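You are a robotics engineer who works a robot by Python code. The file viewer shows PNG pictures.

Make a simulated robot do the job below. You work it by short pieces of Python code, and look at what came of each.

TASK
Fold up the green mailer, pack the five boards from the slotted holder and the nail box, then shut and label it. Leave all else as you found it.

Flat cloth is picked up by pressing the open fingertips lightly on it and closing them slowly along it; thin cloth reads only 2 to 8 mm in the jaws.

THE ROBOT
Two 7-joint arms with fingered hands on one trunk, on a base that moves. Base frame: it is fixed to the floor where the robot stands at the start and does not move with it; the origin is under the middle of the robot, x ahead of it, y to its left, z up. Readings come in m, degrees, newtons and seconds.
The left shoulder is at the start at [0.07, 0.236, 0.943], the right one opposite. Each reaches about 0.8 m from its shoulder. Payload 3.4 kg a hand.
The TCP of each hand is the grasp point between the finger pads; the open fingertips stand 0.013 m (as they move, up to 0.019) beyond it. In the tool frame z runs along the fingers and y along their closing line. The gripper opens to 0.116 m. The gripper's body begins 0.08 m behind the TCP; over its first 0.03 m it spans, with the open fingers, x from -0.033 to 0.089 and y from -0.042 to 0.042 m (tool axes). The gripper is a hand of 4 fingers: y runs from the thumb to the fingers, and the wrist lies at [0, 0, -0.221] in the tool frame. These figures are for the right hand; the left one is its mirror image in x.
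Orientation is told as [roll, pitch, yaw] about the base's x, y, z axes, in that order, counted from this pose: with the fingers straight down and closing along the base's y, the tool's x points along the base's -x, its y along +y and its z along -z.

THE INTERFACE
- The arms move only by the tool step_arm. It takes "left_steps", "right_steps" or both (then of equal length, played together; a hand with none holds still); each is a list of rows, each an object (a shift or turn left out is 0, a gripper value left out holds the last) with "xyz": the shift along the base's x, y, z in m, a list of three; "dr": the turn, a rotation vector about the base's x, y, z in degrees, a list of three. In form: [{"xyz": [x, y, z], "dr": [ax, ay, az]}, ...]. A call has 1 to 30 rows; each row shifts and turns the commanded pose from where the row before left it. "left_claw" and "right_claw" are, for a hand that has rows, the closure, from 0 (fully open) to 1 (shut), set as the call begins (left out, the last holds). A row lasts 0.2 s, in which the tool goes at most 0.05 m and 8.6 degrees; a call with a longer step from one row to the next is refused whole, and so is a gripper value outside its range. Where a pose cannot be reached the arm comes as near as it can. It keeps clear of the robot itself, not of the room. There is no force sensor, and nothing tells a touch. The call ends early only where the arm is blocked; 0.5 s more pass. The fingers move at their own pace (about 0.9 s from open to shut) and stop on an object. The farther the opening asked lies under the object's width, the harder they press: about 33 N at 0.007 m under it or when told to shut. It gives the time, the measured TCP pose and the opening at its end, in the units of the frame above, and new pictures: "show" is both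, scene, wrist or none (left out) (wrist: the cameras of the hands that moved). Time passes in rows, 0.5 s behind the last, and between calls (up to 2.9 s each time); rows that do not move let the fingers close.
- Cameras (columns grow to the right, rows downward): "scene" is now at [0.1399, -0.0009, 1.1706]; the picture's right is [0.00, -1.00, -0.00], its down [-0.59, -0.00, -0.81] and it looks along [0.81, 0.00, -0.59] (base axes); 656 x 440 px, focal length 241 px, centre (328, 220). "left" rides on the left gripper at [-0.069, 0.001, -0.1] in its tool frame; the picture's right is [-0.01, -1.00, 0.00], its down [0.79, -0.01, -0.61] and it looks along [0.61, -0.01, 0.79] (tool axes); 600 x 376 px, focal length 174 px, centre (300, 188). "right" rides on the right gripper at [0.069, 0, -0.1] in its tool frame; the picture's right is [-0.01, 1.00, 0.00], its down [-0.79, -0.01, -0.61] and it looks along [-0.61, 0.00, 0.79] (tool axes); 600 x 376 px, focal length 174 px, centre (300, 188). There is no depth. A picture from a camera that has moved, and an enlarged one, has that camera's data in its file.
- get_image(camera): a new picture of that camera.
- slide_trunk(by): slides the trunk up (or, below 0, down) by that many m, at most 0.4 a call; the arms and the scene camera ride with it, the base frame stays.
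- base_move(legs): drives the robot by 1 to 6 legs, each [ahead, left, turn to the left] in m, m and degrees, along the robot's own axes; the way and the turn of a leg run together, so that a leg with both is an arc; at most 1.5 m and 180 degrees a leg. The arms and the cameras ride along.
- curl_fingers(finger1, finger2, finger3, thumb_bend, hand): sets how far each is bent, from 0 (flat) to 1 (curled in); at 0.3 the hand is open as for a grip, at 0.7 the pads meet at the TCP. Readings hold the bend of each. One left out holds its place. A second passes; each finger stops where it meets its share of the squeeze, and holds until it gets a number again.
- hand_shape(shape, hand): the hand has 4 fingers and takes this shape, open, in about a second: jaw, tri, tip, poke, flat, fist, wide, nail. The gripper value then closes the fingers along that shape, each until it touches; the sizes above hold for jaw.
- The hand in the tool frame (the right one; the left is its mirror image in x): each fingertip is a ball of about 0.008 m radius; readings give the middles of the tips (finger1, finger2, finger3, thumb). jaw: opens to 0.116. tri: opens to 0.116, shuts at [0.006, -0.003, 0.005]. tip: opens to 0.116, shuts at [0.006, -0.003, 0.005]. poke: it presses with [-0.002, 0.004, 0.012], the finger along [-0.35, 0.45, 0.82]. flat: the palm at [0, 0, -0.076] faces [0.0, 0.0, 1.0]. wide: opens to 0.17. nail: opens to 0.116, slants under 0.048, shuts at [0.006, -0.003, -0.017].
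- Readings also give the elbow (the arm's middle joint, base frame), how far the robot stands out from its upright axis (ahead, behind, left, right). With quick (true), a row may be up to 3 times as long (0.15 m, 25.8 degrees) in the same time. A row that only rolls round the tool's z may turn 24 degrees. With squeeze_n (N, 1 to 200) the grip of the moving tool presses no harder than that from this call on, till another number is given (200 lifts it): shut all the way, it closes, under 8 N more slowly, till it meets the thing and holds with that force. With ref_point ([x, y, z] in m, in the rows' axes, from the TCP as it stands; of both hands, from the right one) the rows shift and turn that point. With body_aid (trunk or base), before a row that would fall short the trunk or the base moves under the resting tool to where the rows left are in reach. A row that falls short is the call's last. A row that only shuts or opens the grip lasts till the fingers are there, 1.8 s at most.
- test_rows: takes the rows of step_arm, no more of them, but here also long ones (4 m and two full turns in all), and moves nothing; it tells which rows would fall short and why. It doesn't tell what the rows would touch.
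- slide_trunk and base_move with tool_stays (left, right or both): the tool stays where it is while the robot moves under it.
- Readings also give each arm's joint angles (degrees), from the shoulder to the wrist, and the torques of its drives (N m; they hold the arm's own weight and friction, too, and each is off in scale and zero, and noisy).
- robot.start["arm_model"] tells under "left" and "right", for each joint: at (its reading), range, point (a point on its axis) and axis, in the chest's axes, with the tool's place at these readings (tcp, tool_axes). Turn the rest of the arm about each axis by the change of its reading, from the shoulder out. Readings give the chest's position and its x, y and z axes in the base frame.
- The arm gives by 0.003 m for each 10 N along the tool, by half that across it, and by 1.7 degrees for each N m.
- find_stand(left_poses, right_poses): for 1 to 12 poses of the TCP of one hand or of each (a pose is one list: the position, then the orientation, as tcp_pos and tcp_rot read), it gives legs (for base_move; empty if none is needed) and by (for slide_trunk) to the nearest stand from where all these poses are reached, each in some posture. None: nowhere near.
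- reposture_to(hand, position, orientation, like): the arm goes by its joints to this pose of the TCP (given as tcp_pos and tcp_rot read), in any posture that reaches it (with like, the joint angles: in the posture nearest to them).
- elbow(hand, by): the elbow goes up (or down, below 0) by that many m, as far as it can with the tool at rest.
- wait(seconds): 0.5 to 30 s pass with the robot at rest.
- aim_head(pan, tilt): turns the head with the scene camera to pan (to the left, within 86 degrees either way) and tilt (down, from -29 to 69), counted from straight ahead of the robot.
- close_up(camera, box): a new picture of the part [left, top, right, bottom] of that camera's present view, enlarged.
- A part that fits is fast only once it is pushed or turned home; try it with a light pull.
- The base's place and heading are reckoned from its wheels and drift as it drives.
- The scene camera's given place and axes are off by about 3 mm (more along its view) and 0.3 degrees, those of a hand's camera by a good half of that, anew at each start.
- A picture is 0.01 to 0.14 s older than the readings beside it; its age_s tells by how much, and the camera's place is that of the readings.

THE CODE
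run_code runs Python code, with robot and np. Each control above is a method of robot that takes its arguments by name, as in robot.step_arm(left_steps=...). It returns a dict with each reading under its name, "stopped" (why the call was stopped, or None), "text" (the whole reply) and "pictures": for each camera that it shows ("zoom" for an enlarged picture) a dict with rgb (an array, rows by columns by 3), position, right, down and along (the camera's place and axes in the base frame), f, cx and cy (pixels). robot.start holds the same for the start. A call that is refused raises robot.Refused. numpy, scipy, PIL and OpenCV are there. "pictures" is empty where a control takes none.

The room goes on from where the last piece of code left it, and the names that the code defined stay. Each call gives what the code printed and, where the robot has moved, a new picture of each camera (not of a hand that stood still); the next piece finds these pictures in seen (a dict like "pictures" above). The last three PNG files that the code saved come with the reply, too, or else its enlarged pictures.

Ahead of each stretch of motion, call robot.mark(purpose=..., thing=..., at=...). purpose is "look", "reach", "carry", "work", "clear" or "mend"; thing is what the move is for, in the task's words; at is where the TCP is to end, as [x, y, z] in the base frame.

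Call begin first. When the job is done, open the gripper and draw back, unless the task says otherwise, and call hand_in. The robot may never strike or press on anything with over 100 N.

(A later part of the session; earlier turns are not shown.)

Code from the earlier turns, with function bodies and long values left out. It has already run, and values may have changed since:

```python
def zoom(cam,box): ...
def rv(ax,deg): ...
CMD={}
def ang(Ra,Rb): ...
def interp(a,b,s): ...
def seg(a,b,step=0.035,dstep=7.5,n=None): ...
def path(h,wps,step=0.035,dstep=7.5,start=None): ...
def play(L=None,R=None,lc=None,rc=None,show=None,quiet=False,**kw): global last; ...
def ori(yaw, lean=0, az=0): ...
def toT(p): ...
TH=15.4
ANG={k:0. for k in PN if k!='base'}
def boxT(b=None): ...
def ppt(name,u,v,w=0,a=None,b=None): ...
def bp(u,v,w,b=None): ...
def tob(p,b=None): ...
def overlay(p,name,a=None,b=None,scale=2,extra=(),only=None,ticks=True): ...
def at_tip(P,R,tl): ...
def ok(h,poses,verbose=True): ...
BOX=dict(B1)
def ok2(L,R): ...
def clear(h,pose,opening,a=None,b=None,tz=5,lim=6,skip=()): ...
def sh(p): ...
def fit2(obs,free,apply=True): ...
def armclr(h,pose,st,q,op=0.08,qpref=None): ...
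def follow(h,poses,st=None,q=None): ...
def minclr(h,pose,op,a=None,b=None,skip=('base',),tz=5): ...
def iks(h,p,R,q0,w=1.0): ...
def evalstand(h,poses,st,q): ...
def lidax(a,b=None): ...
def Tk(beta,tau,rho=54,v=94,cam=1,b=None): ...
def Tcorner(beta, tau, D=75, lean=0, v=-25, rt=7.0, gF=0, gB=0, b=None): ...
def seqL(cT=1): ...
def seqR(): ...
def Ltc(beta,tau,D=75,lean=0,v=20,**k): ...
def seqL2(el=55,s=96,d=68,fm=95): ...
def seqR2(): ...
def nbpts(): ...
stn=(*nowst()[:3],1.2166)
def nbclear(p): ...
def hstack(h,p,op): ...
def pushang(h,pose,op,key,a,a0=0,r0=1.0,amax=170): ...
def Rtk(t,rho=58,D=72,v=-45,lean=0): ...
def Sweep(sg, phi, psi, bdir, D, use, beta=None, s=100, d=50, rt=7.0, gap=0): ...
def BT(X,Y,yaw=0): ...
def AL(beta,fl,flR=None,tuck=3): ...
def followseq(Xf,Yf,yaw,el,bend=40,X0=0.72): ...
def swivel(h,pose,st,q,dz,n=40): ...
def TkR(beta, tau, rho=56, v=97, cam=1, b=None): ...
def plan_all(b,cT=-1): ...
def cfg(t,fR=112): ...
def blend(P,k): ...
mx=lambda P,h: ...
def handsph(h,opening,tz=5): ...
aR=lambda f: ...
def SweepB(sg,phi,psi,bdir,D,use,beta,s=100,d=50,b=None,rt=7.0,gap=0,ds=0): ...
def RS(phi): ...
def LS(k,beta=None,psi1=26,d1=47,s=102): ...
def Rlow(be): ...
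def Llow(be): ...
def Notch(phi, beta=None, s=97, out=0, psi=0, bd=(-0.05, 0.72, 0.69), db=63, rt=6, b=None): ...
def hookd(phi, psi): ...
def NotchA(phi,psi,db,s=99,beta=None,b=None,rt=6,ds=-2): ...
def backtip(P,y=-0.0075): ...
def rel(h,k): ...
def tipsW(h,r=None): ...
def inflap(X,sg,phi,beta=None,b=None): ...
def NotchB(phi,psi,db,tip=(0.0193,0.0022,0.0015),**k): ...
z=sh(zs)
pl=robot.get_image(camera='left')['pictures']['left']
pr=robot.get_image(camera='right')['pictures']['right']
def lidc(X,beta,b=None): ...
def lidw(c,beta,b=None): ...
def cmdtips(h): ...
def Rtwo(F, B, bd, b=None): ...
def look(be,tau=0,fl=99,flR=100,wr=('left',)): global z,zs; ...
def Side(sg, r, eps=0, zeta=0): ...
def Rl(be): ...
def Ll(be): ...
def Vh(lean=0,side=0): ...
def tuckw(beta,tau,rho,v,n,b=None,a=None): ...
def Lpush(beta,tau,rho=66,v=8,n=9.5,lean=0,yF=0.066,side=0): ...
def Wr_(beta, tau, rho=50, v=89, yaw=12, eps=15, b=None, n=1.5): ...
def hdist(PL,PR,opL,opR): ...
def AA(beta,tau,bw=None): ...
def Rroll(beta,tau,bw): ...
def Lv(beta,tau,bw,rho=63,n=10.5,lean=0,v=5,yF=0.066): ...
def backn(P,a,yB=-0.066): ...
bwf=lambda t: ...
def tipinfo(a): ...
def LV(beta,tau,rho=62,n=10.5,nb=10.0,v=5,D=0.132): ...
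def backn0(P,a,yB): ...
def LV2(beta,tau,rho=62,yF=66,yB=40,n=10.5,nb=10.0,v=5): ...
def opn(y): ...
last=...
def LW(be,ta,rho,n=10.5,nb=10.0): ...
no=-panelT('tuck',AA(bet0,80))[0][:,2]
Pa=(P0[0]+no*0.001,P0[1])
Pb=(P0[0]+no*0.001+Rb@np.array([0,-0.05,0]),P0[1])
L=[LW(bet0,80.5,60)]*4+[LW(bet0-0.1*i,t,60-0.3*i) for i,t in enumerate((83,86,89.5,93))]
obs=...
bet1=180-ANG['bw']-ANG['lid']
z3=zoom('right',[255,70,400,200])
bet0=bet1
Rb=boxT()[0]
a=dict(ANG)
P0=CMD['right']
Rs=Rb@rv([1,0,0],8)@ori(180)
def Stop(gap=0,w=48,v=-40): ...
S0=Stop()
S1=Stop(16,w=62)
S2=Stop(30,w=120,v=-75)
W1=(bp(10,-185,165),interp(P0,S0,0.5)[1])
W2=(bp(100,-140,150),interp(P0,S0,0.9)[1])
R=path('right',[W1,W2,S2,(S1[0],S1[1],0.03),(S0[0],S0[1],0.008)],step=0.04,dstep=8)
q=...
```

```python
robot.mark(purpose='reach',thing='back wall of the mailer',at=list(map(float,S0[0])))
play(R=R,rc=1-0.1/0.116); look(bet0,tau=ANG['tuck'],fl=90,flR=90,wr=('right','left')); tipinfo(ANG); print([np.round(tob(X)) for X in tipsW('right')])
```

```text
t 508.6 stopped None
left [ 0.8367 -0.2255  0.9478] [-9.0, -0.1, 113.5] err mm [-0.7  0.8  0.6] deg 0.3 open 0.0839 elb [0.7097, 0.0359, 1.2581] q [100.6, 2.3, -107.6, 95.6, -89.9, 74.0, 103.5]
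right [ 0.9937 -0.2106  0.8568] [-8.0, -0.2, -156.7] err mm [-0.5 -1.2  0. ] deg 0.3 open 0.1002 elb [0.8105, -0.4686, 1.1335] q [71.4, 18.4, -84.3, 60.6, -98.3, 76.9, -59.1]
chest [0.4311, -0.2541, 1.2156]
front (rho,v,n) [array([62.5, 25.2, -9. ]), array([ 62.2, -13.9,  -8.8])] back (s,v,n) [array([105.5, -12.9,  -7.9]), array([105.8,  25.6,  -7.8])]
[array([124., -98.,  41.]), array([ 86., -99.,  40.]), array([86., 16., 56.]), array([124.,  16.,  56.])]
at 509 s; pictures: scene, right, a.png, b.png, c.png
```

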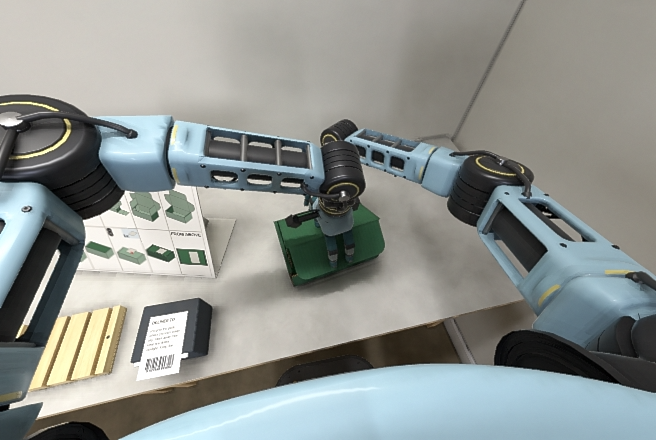

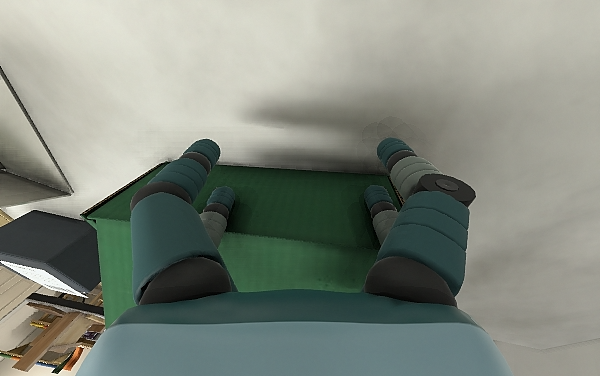

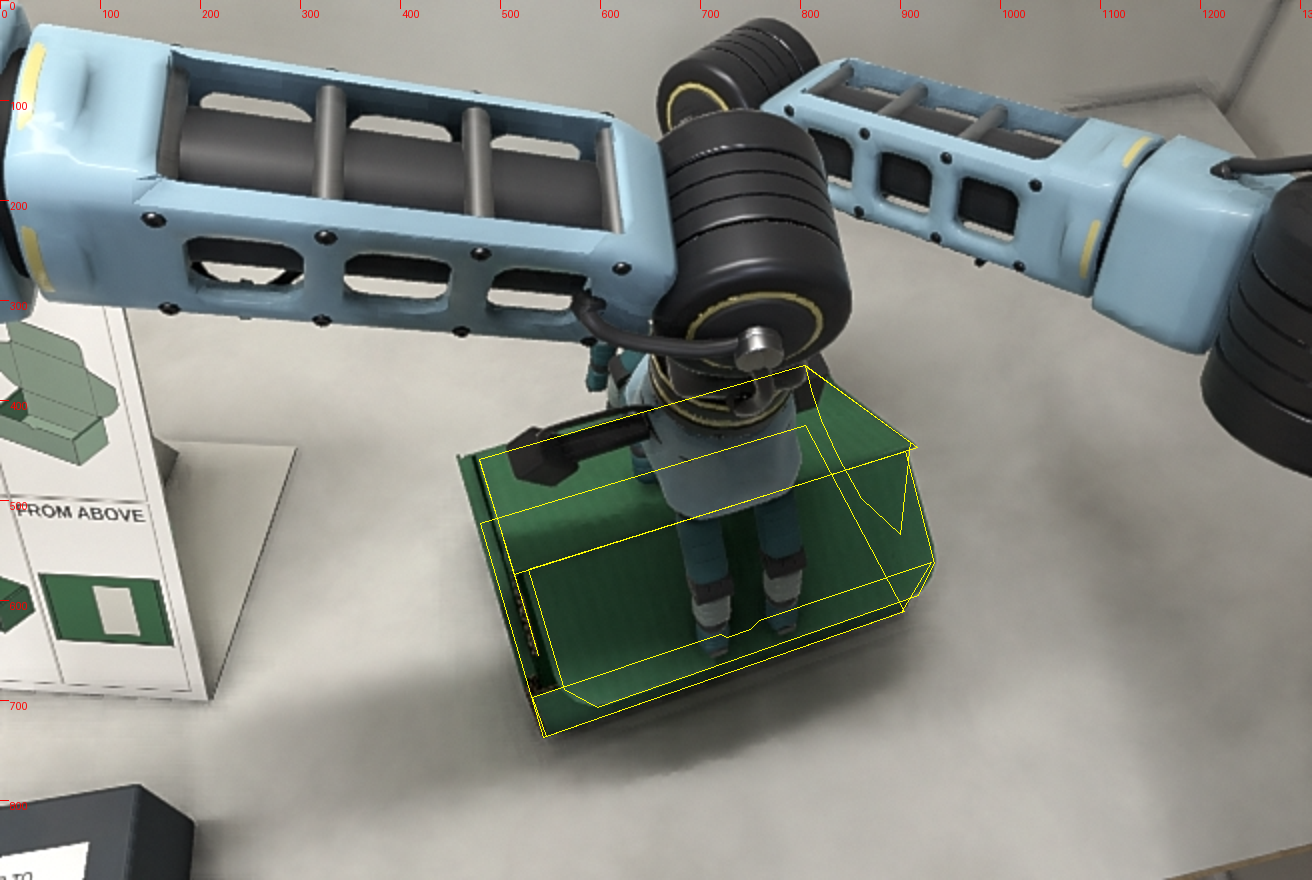

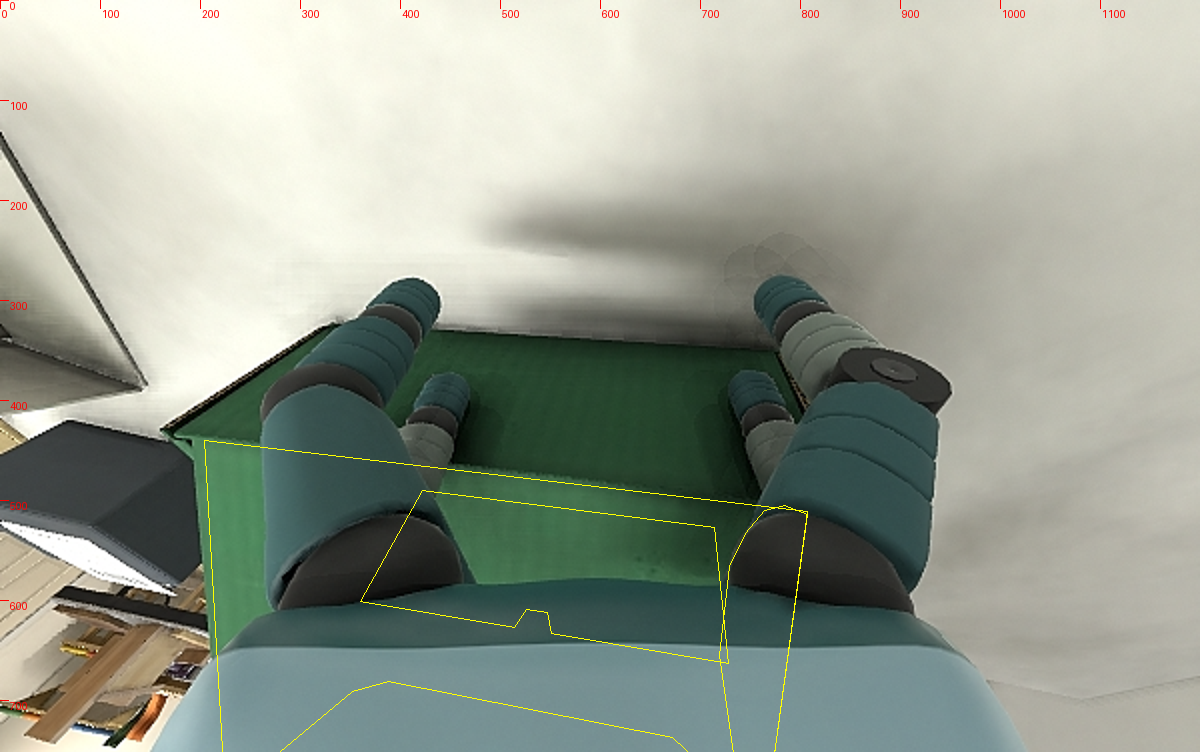

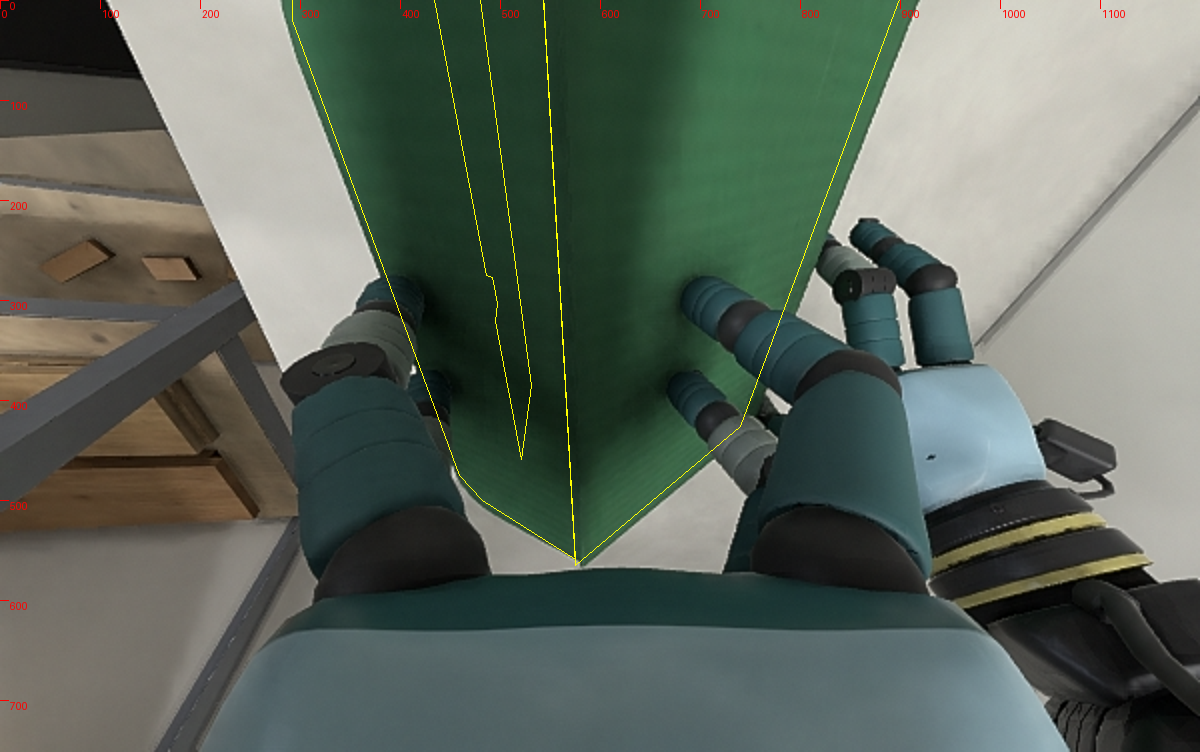

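```python
def LW(be,ta,rho,n=9.3,nb=10.0): 
    return LV2(be,ta,rho,68,31.4,n=n,nb=nb)
Pc=LW(bet0,71,62.5,nb=7.5); print(LV2.lean,(Pc[0]-CMD['left'][0])*1000)
keys=[(31.8,74,62,10),(32.2,78,61.5,13),(32.6,82,61,15),(33,86,60.5,15),(33,91,60,15)]
L=[]
for be,ta,rho,nb in keys: L.append(LW(be,ta,rho,nb=nb)); print(round(LV2.lean,1),np.round(tob(L[-1][0]+L[-1][1]@np.array([0,0.068,0.005])),1),clear('left',L[-1],(0.116,0.047),AA(be,ta),lim=3),hdist(L[-1],CMD['right'],(0.116,0.047),0.1))
if ok('left',L) and mx(L,'left')<8.5:
    robot.mark(purpose='work',thing='tuck of the mailer lid',at=list(map(float,L[-1][0])))
    play(L=L); look(32,tau=89,fl=90,flR=90,wr=('left',)); tipinfo(AA(32,89))
    z1=zoom('scene',[255,215,335,300]); overlay(sh(z1),'c.png',a=AA(32,89),only=['lid','tuck','fw'],scale=2)
```

```text
8.205075286935157 [-0.2847 -0.6416  0.4523]
10.6 [-109.1    5.   127.6] lid:f3tip-1,thtip-1 tuck:f1tip-3,f1mid+2,f2tip-3,f2mid+2 58
13.6 [-105.9    5.   125.6] lid:f3tip+2,thtip+2 tuck:f1tip-3,f1mid+2,f2tip-3,f2mid+2 58
15.6 [-102.6    5.   123.9] tuck:f1tip-3,f1mid+2,f2tip-3,f2mid+2 58
15.7 [-99.1   5.  122.3] tuck:f1tip-3,f1mid+1,f2tip-3,f2mid+1 55
16.1 [-94.9   5.  119.1] tuck:f1tip-3,f1mid+1,f2tip-3,f2mid+1 52
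t 510.1 stopped None
left [ 0.8492 -0.2205  0.948 ] [-15.4, -0.2, 113.1] err mm [-0.7  0.9  1.4] deg 0.7 open 0.0857 elb [0.7116, 0.0296, 1.2658] q [102.5, 1.1, -109.8, 97.3, -95.2, 73.5, 107.1]
right [ 0.9941 -0.211   0.8568] [-8.0, -0.2, -156.8] err mm [-0.1 -1.6  0. ] deg 0.2 open 0.1006 elb [0.8105, -0.4686, 1.1335] q [71.4, 18.4, -84.3, 60.4, -98.2, 76.9, -59.1]
chest [0.4312, -0.2543, 1.2156]
front (rho,v,n) [array([ 55.4,  24.7, -12.2]), array([ 56.2, -12.4, -12.9])] back (s,v,n) [array([ 96.4, -13.5, -17.2]), array([ 96.5,  25. , -17.3])]
at 510 s; pictures: scene, left, a.png, b.png, c.png
```

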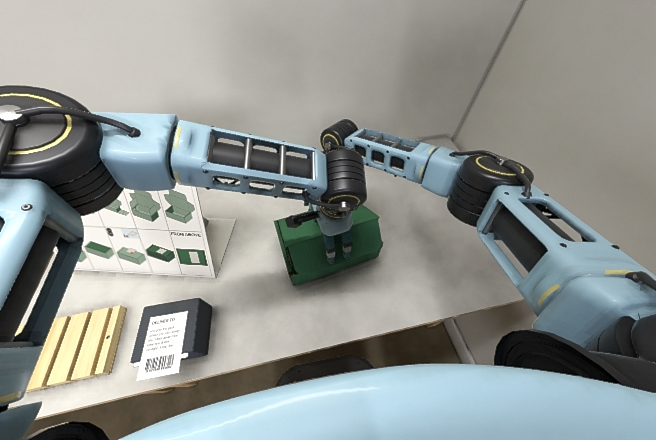

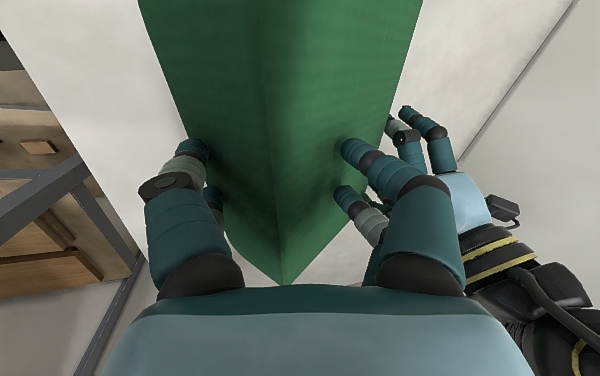

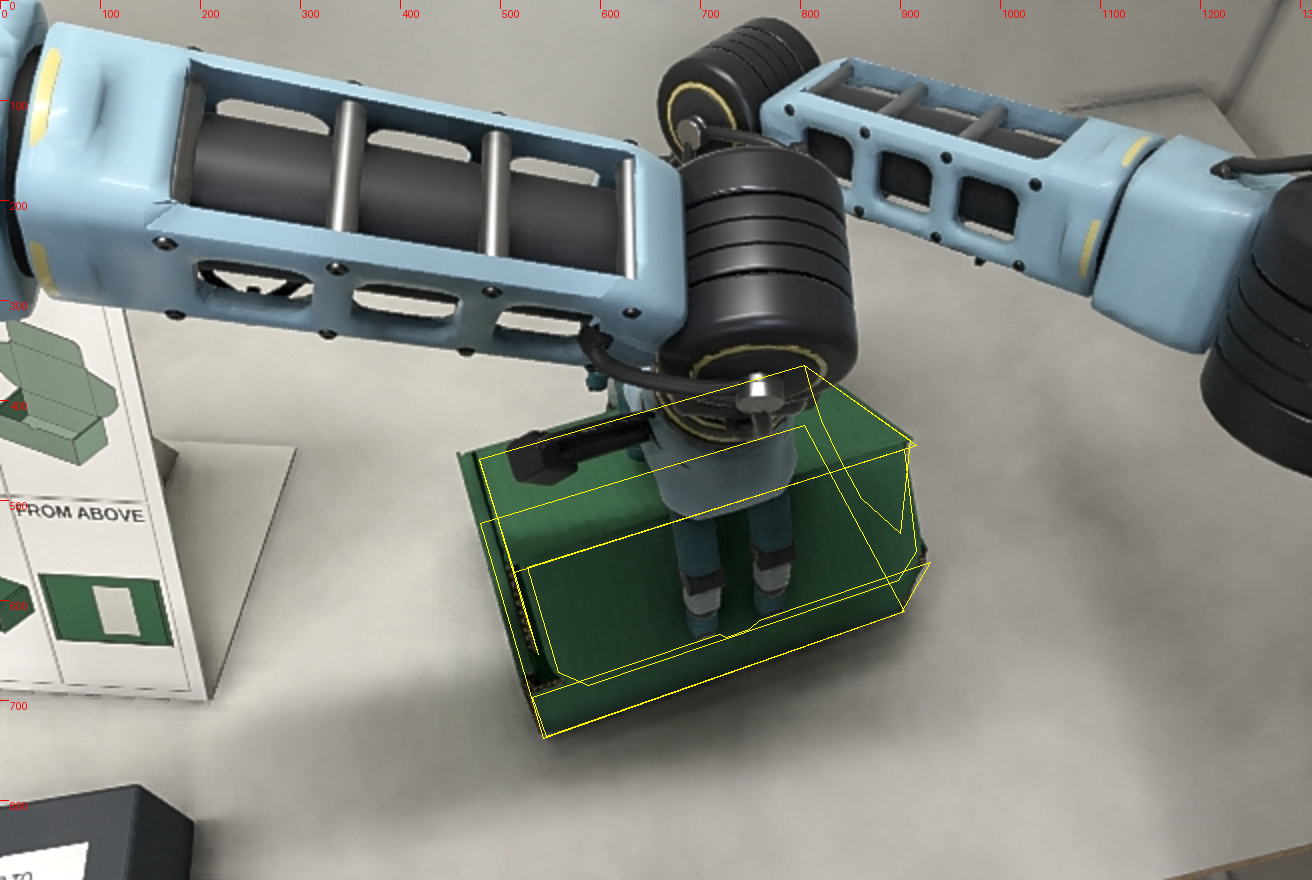

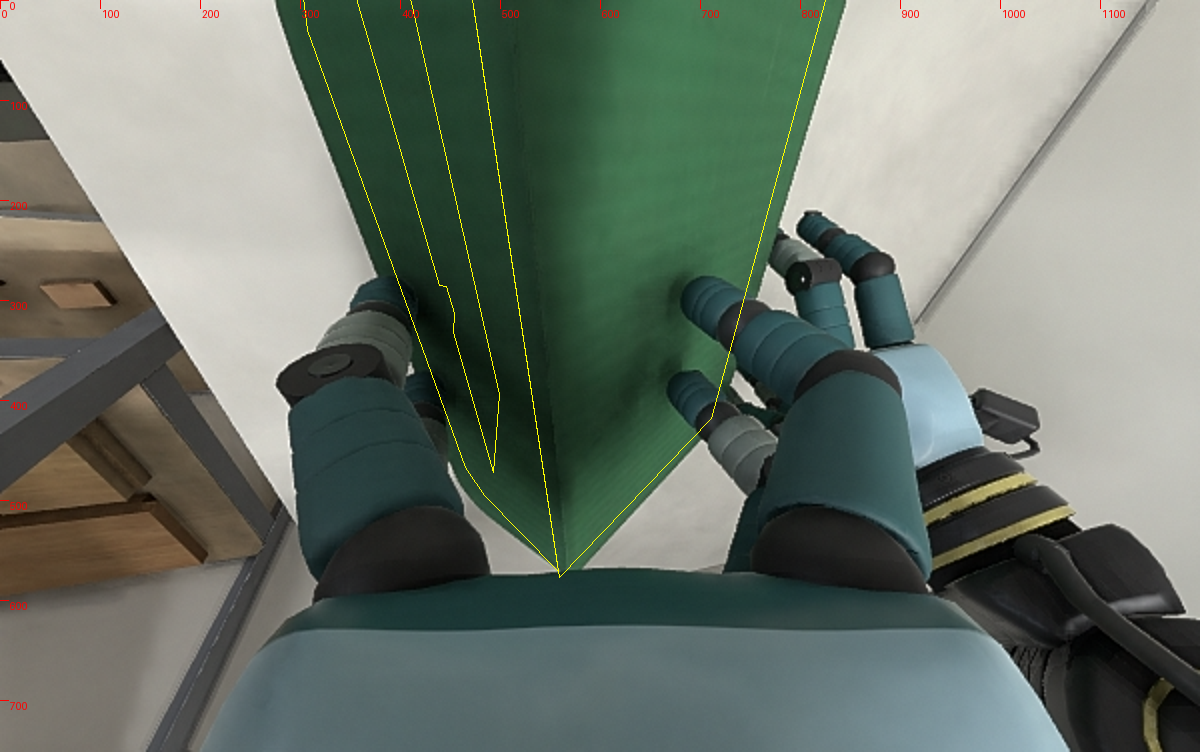

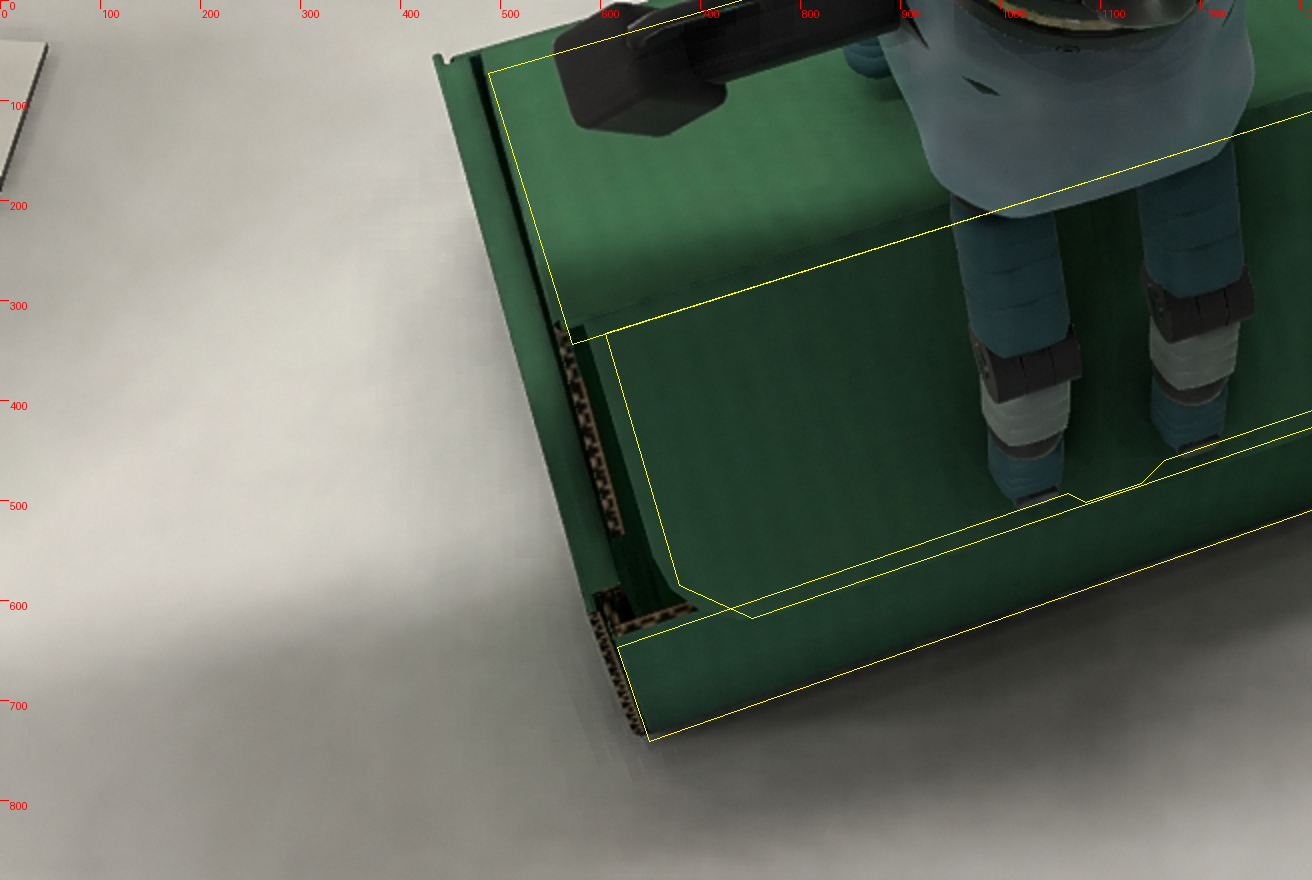

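```python
zz=sh(z1); z2=zoom('scene',[330,205,400,285]); overlay(sh(z2),'a.png',only=[],scale=2); overlay(zz,'b.png',only=[],scale=2)
print(last['left_fingertips'],last['right_fingertips'])
```

```text
[[-0.0184, 0.0691, 0.0031], [0.0187, 0.0701, 0.003], [0.0196, -0.0315, 0.0053], [-0.0189, -0.0314, 0.0053]] [[0.0189, 0.058, 0.0035], [-0.0191, 0.0587, 0.0047], [-0.0198, -0.058, 0.0047], [0.0187, -0.0576, 0.0046]]
at 510 s; pictures: a.png, b.png
```

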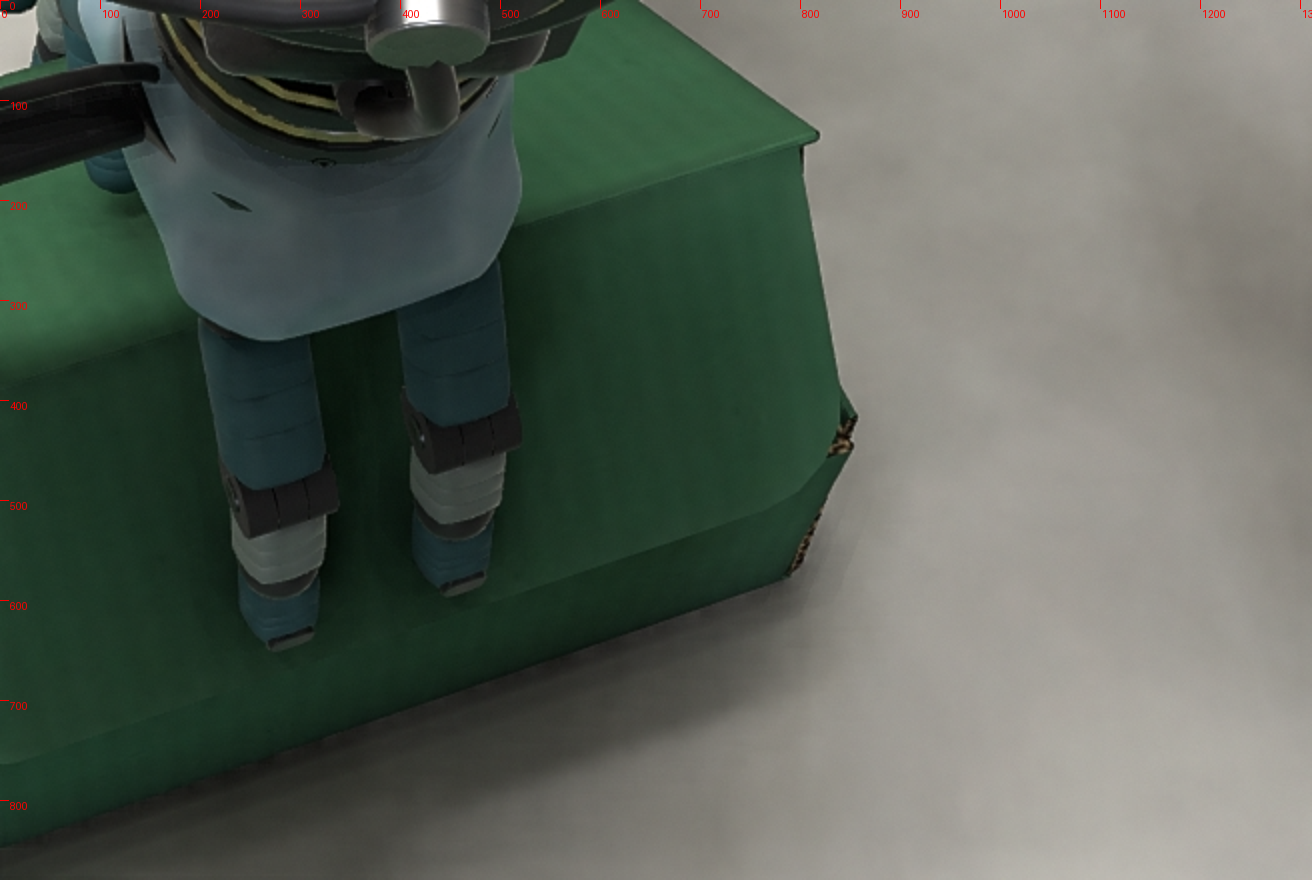

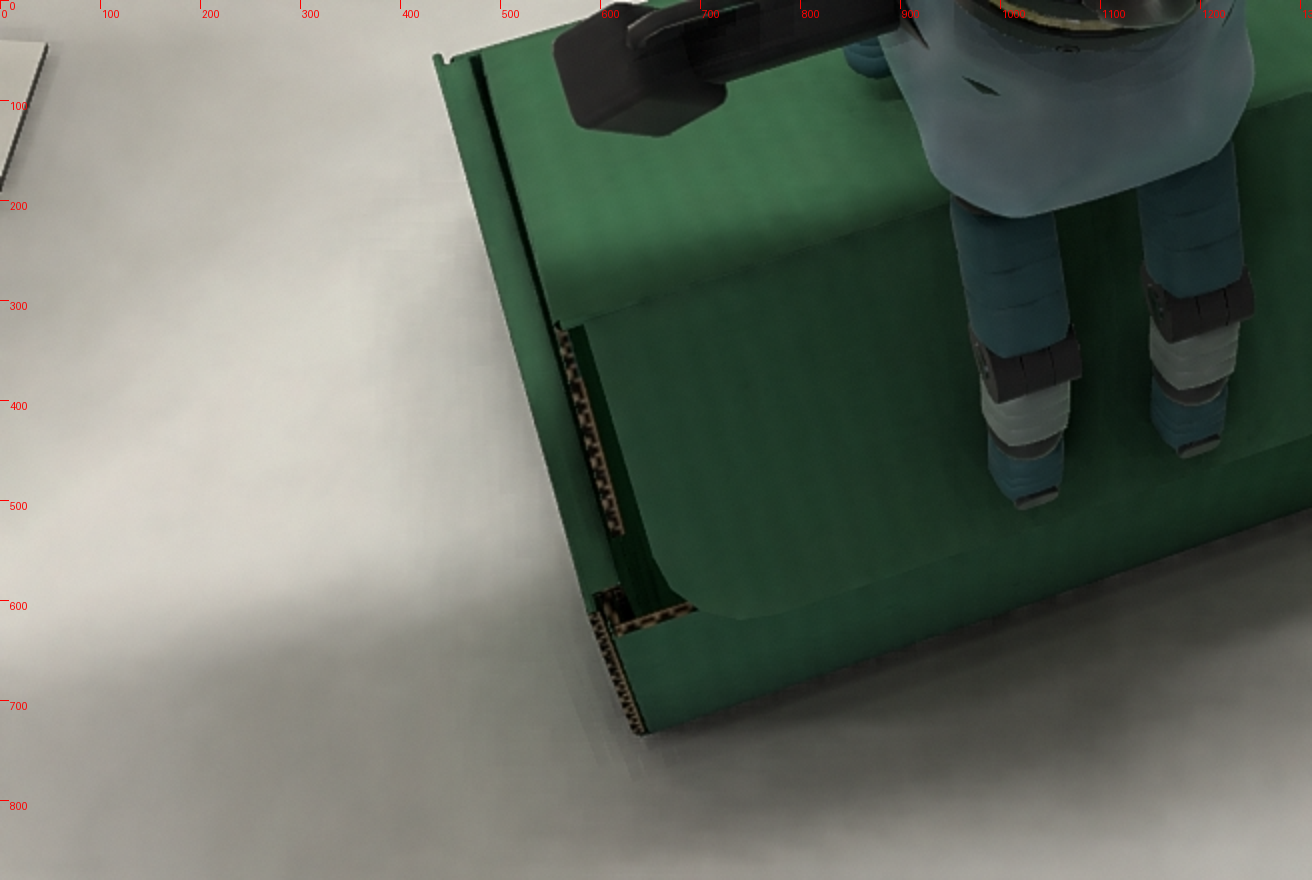

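```python
z2s=sh(z2); ANG['tuck']=83
obs=[(zz,'fw',-161.5,119.5,620,635,-3),(zz,'fw',-80,119.5,648,734,-3),(zz,'tuck',315,103,584,324,-3),(zz,'lid',162,110,483,52,-3),(zz,'owL',80,206,434,56,-3),(zz,'tuck',392,85,748,620,-3),(zz,'flL',282,181,622,534),
(z2s,'fw',-161.5,-119.5,851,451,-3),(z2s,'fw',-80,-119.5,790,577,-3),(z2s,'tuck',315,-103,799,146,-3),(z2s,'tuck',392,-85,785,498,-3),(pl,'lid',315,-110,566,572,-3)]
fit2(obs,['x','y','yaw','lid','bw','tuck','fw'])
bet1=180-ANG['bw']-ANG['lid']; print(bet1,tob(lidax(ANG)[1]),toT([BOX['x'],BOX['y'],0]),BOX['yaw']-TH); tipinfo(ANG)
print('tuck tip',tob(tuckw(0,0,77,0,3,a=ANG)),'wall',tob(ppt('fw',-161.5,0)),[np.round(tob(X)) for X in tipsW('right')])
overlay(zz,'a.png',only=['lid','tuck','fw','flL'],scale=2); overlay(z2s,'b.png',only=['lid','tuck','fw','flR'],scale=2)
```

```text
{'x': 0.8836, 'y': -0.2122, 'yaw': 22.9, 'lid': 52.7, 'bw': 95.1, 'tuck': 83.8, 'fw': 85.6} res [1.9 1.2 3.2 0.1 3.4 5.9 1.4 2.2 1.1 1.3 3.4 4.5]
32.20829723473725 [72.7 -0.  81.7] [ 0.7956 -0.4392  0.    ] 7.511988324239267
front (rho,v,n) [array([59. , 24. , -9.5]), array([ 59.7, -13.1, -10. ])] back (s,v,n) [array([ 99.2, -13.8, -15.2]), array([ 99.4,  24.7, -15.1])]
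tuck tip [-106.9    0.   104.7] wall [-86.3   0.   81.3] [array([121., -99.,  41.]), array([  83., -100.,   40.]), array([82., 16., 56.]), array([121.,  16.,  56.])]
at 510 s; pictures: a.png, b.png
```

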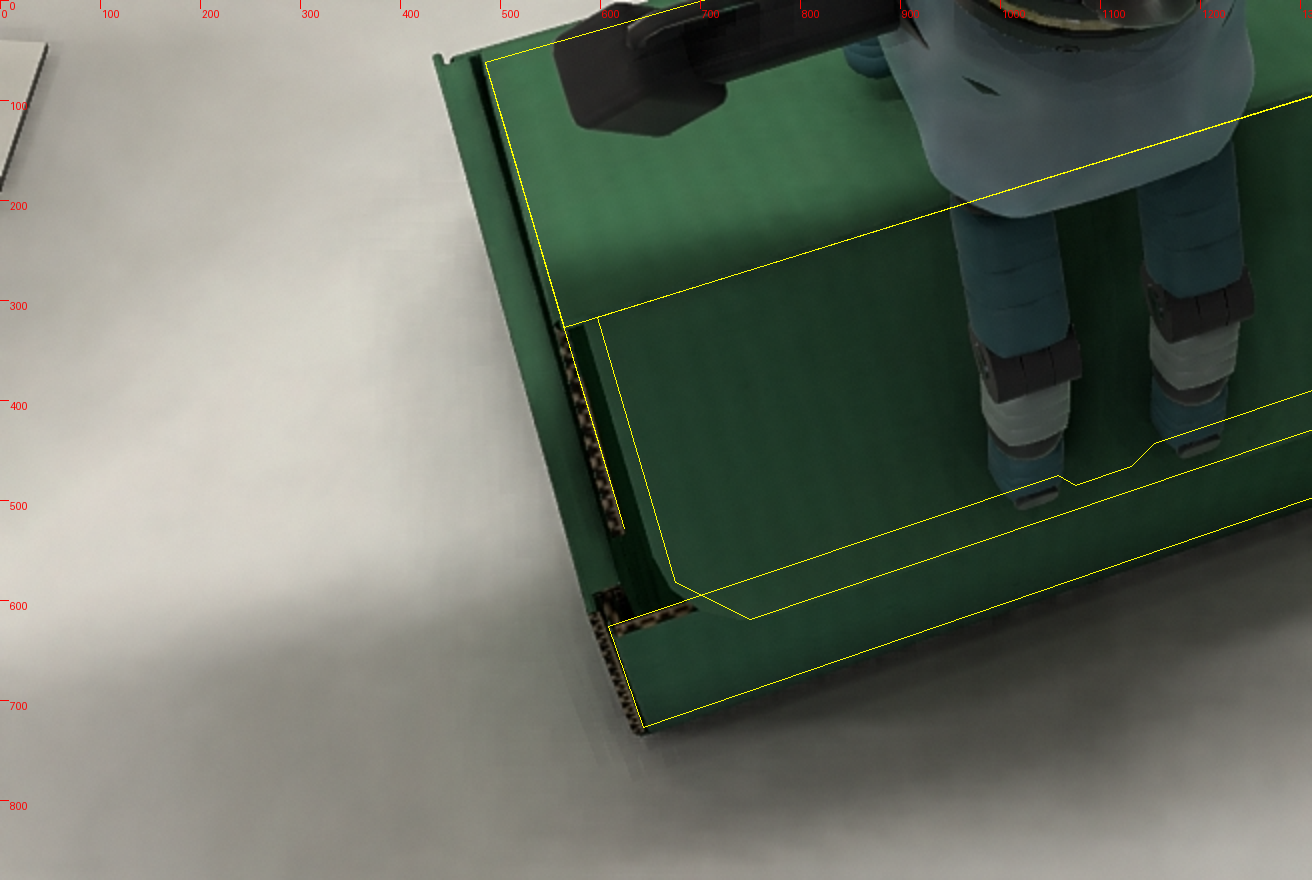

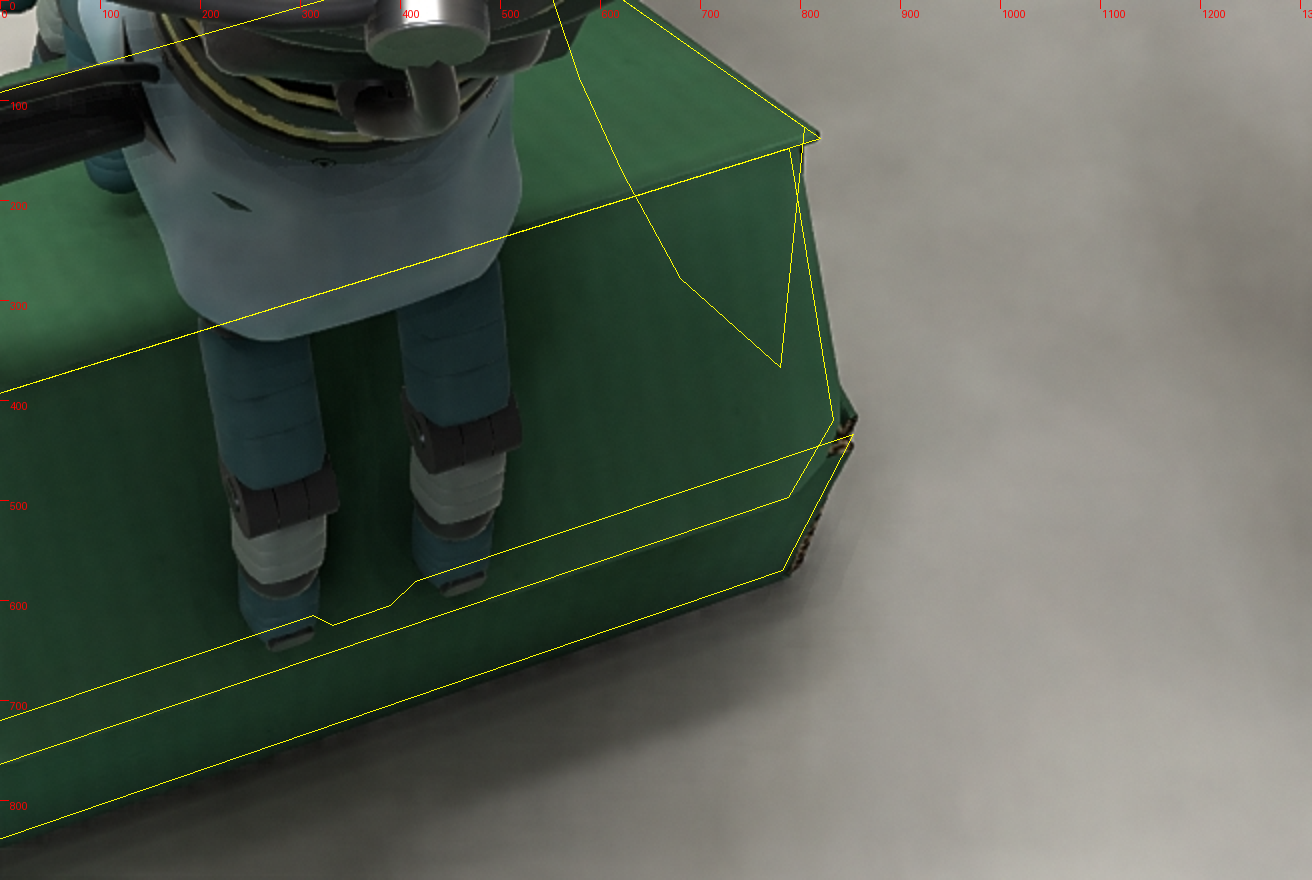

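```python
bet0=bet1
def LW(be,ta,rho,n=8.5,nb=10.0): 
    P=LV2(be,ta,rho,70,31.4,n=n,nb=nb); return P
Pc=LW(bet0,84,61.5,nb=13.5); print(LV2.lean,(Pc[0]-CMD['left'][0])*1000)
keys=[(32.5,88,61.5,13.5),(32.8,93,61,13),(33,98,60.5,13),(33,103,60,12.5),(33,108.5,59.5,12)]
L=[]
for be,ta,rho,nb in keys: L.append(LW(be,ta,rho,nb=nb)); print(round(LV2.lean,1),np.round(tob(L[-1][0]+L[-1][1]@np.array([0,0.07,0.005])),1),np.round(tob(tuckw(0,0,77,0,3,a=AA(be,ta)))),clear('left',L[-1],(0.124,0.047),AA(be,ta),lim=3),hdist(L[-1],CMD['right'],(0.116,0.047),0.1))
if ok('left',L) and mx(L,'left')<8.5:
    play(L=L); look(32.5,tau=107,fl=90,flR=90,wr=()); tipinfo(AA(32.5,107))
    z1=zoom('scene',[255,215,335,300]); overlay(sh(z1),'b.png',only=[],scale=2); z2=zoom('scene',[330,205,400,285]); overlay(sh(z2),'c.png',only=[],scale=2)
```

```text
14.473948124389668 [-0.4004  0.284  -0.2709]
14.9 [-98.1   5.  118. ] [-102.    0.  102.] lid:f3tip+3,thtip+3 tuck:f1tip-2,f1mid+0,f2tip-3,f2mid+0 49
14.4 [-93.6   5.  115.8] [-97.   0.  99.] lid:f3tip+2,thtip+2 tuck:f1tip-3,f1mid-1,f2tip-3,f2mid-1 45
13.9 [-88.9   5.  113.8] [-91.   0.  96.] lid:f3tip+2,thtip+2 tuck:f1tip-2,f1mid-1,f2tip-3,f2mid-1 41
12.9 [-84.1   5.  111.5] [-85.   0.  94.] lid:f3tip+2,thtip+2 tuck:f1tip-2,f1mid-2,f1prox+1,f2tip-2,f2mid-2,f2prox+1 36
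11.5 [-78.7   5.  109.5] [-78.   0.  91.] lid:f1mid+1,f1prox-4,f2mid+1,f2prox-4,f3tip+1,thtip+1 tuck:f1tip-2,f1mid-5,f1prox-6,f2tip-2,f2mid-5,f2prox-6 31
t 511.5 stopped None
left [ 0.8704 -0.2124  0.9325] [-11.1, -0.5, 112.7] err mm [-1.  -0.5  0.3] deg 0.7 open 0.0856 elb [0.7109, 0.0348, 1.2466] q [98.9, 1.8, -109.9, 89.8, -92.3, 72.3, 98.2]
right [ 0.9941 -0.2108  0.8567] [-8.0, -0.3, -156.8] err mm [-0.1 -1.4 -0.1] deg 0.3 open 0.1002 elb [0.8105, -0.4686, 1.1335] q [71.4, 18.4, -84.3, 60.5, -98.3, 76.9, -59.0]
chest [0.4322, -0.2555, 1.2154]
front (rho,v,n) [array([55.7, 23.7, -8.5]), array([ 56.4, -13.4,  -9.5])] back (s,v,n) [array([ 70.5, -14.8, -11.7]), array([ 70.6,  23.7, -12. ])]
at 512 s; pictures: scene, left, a.png, b.png, c.png
```

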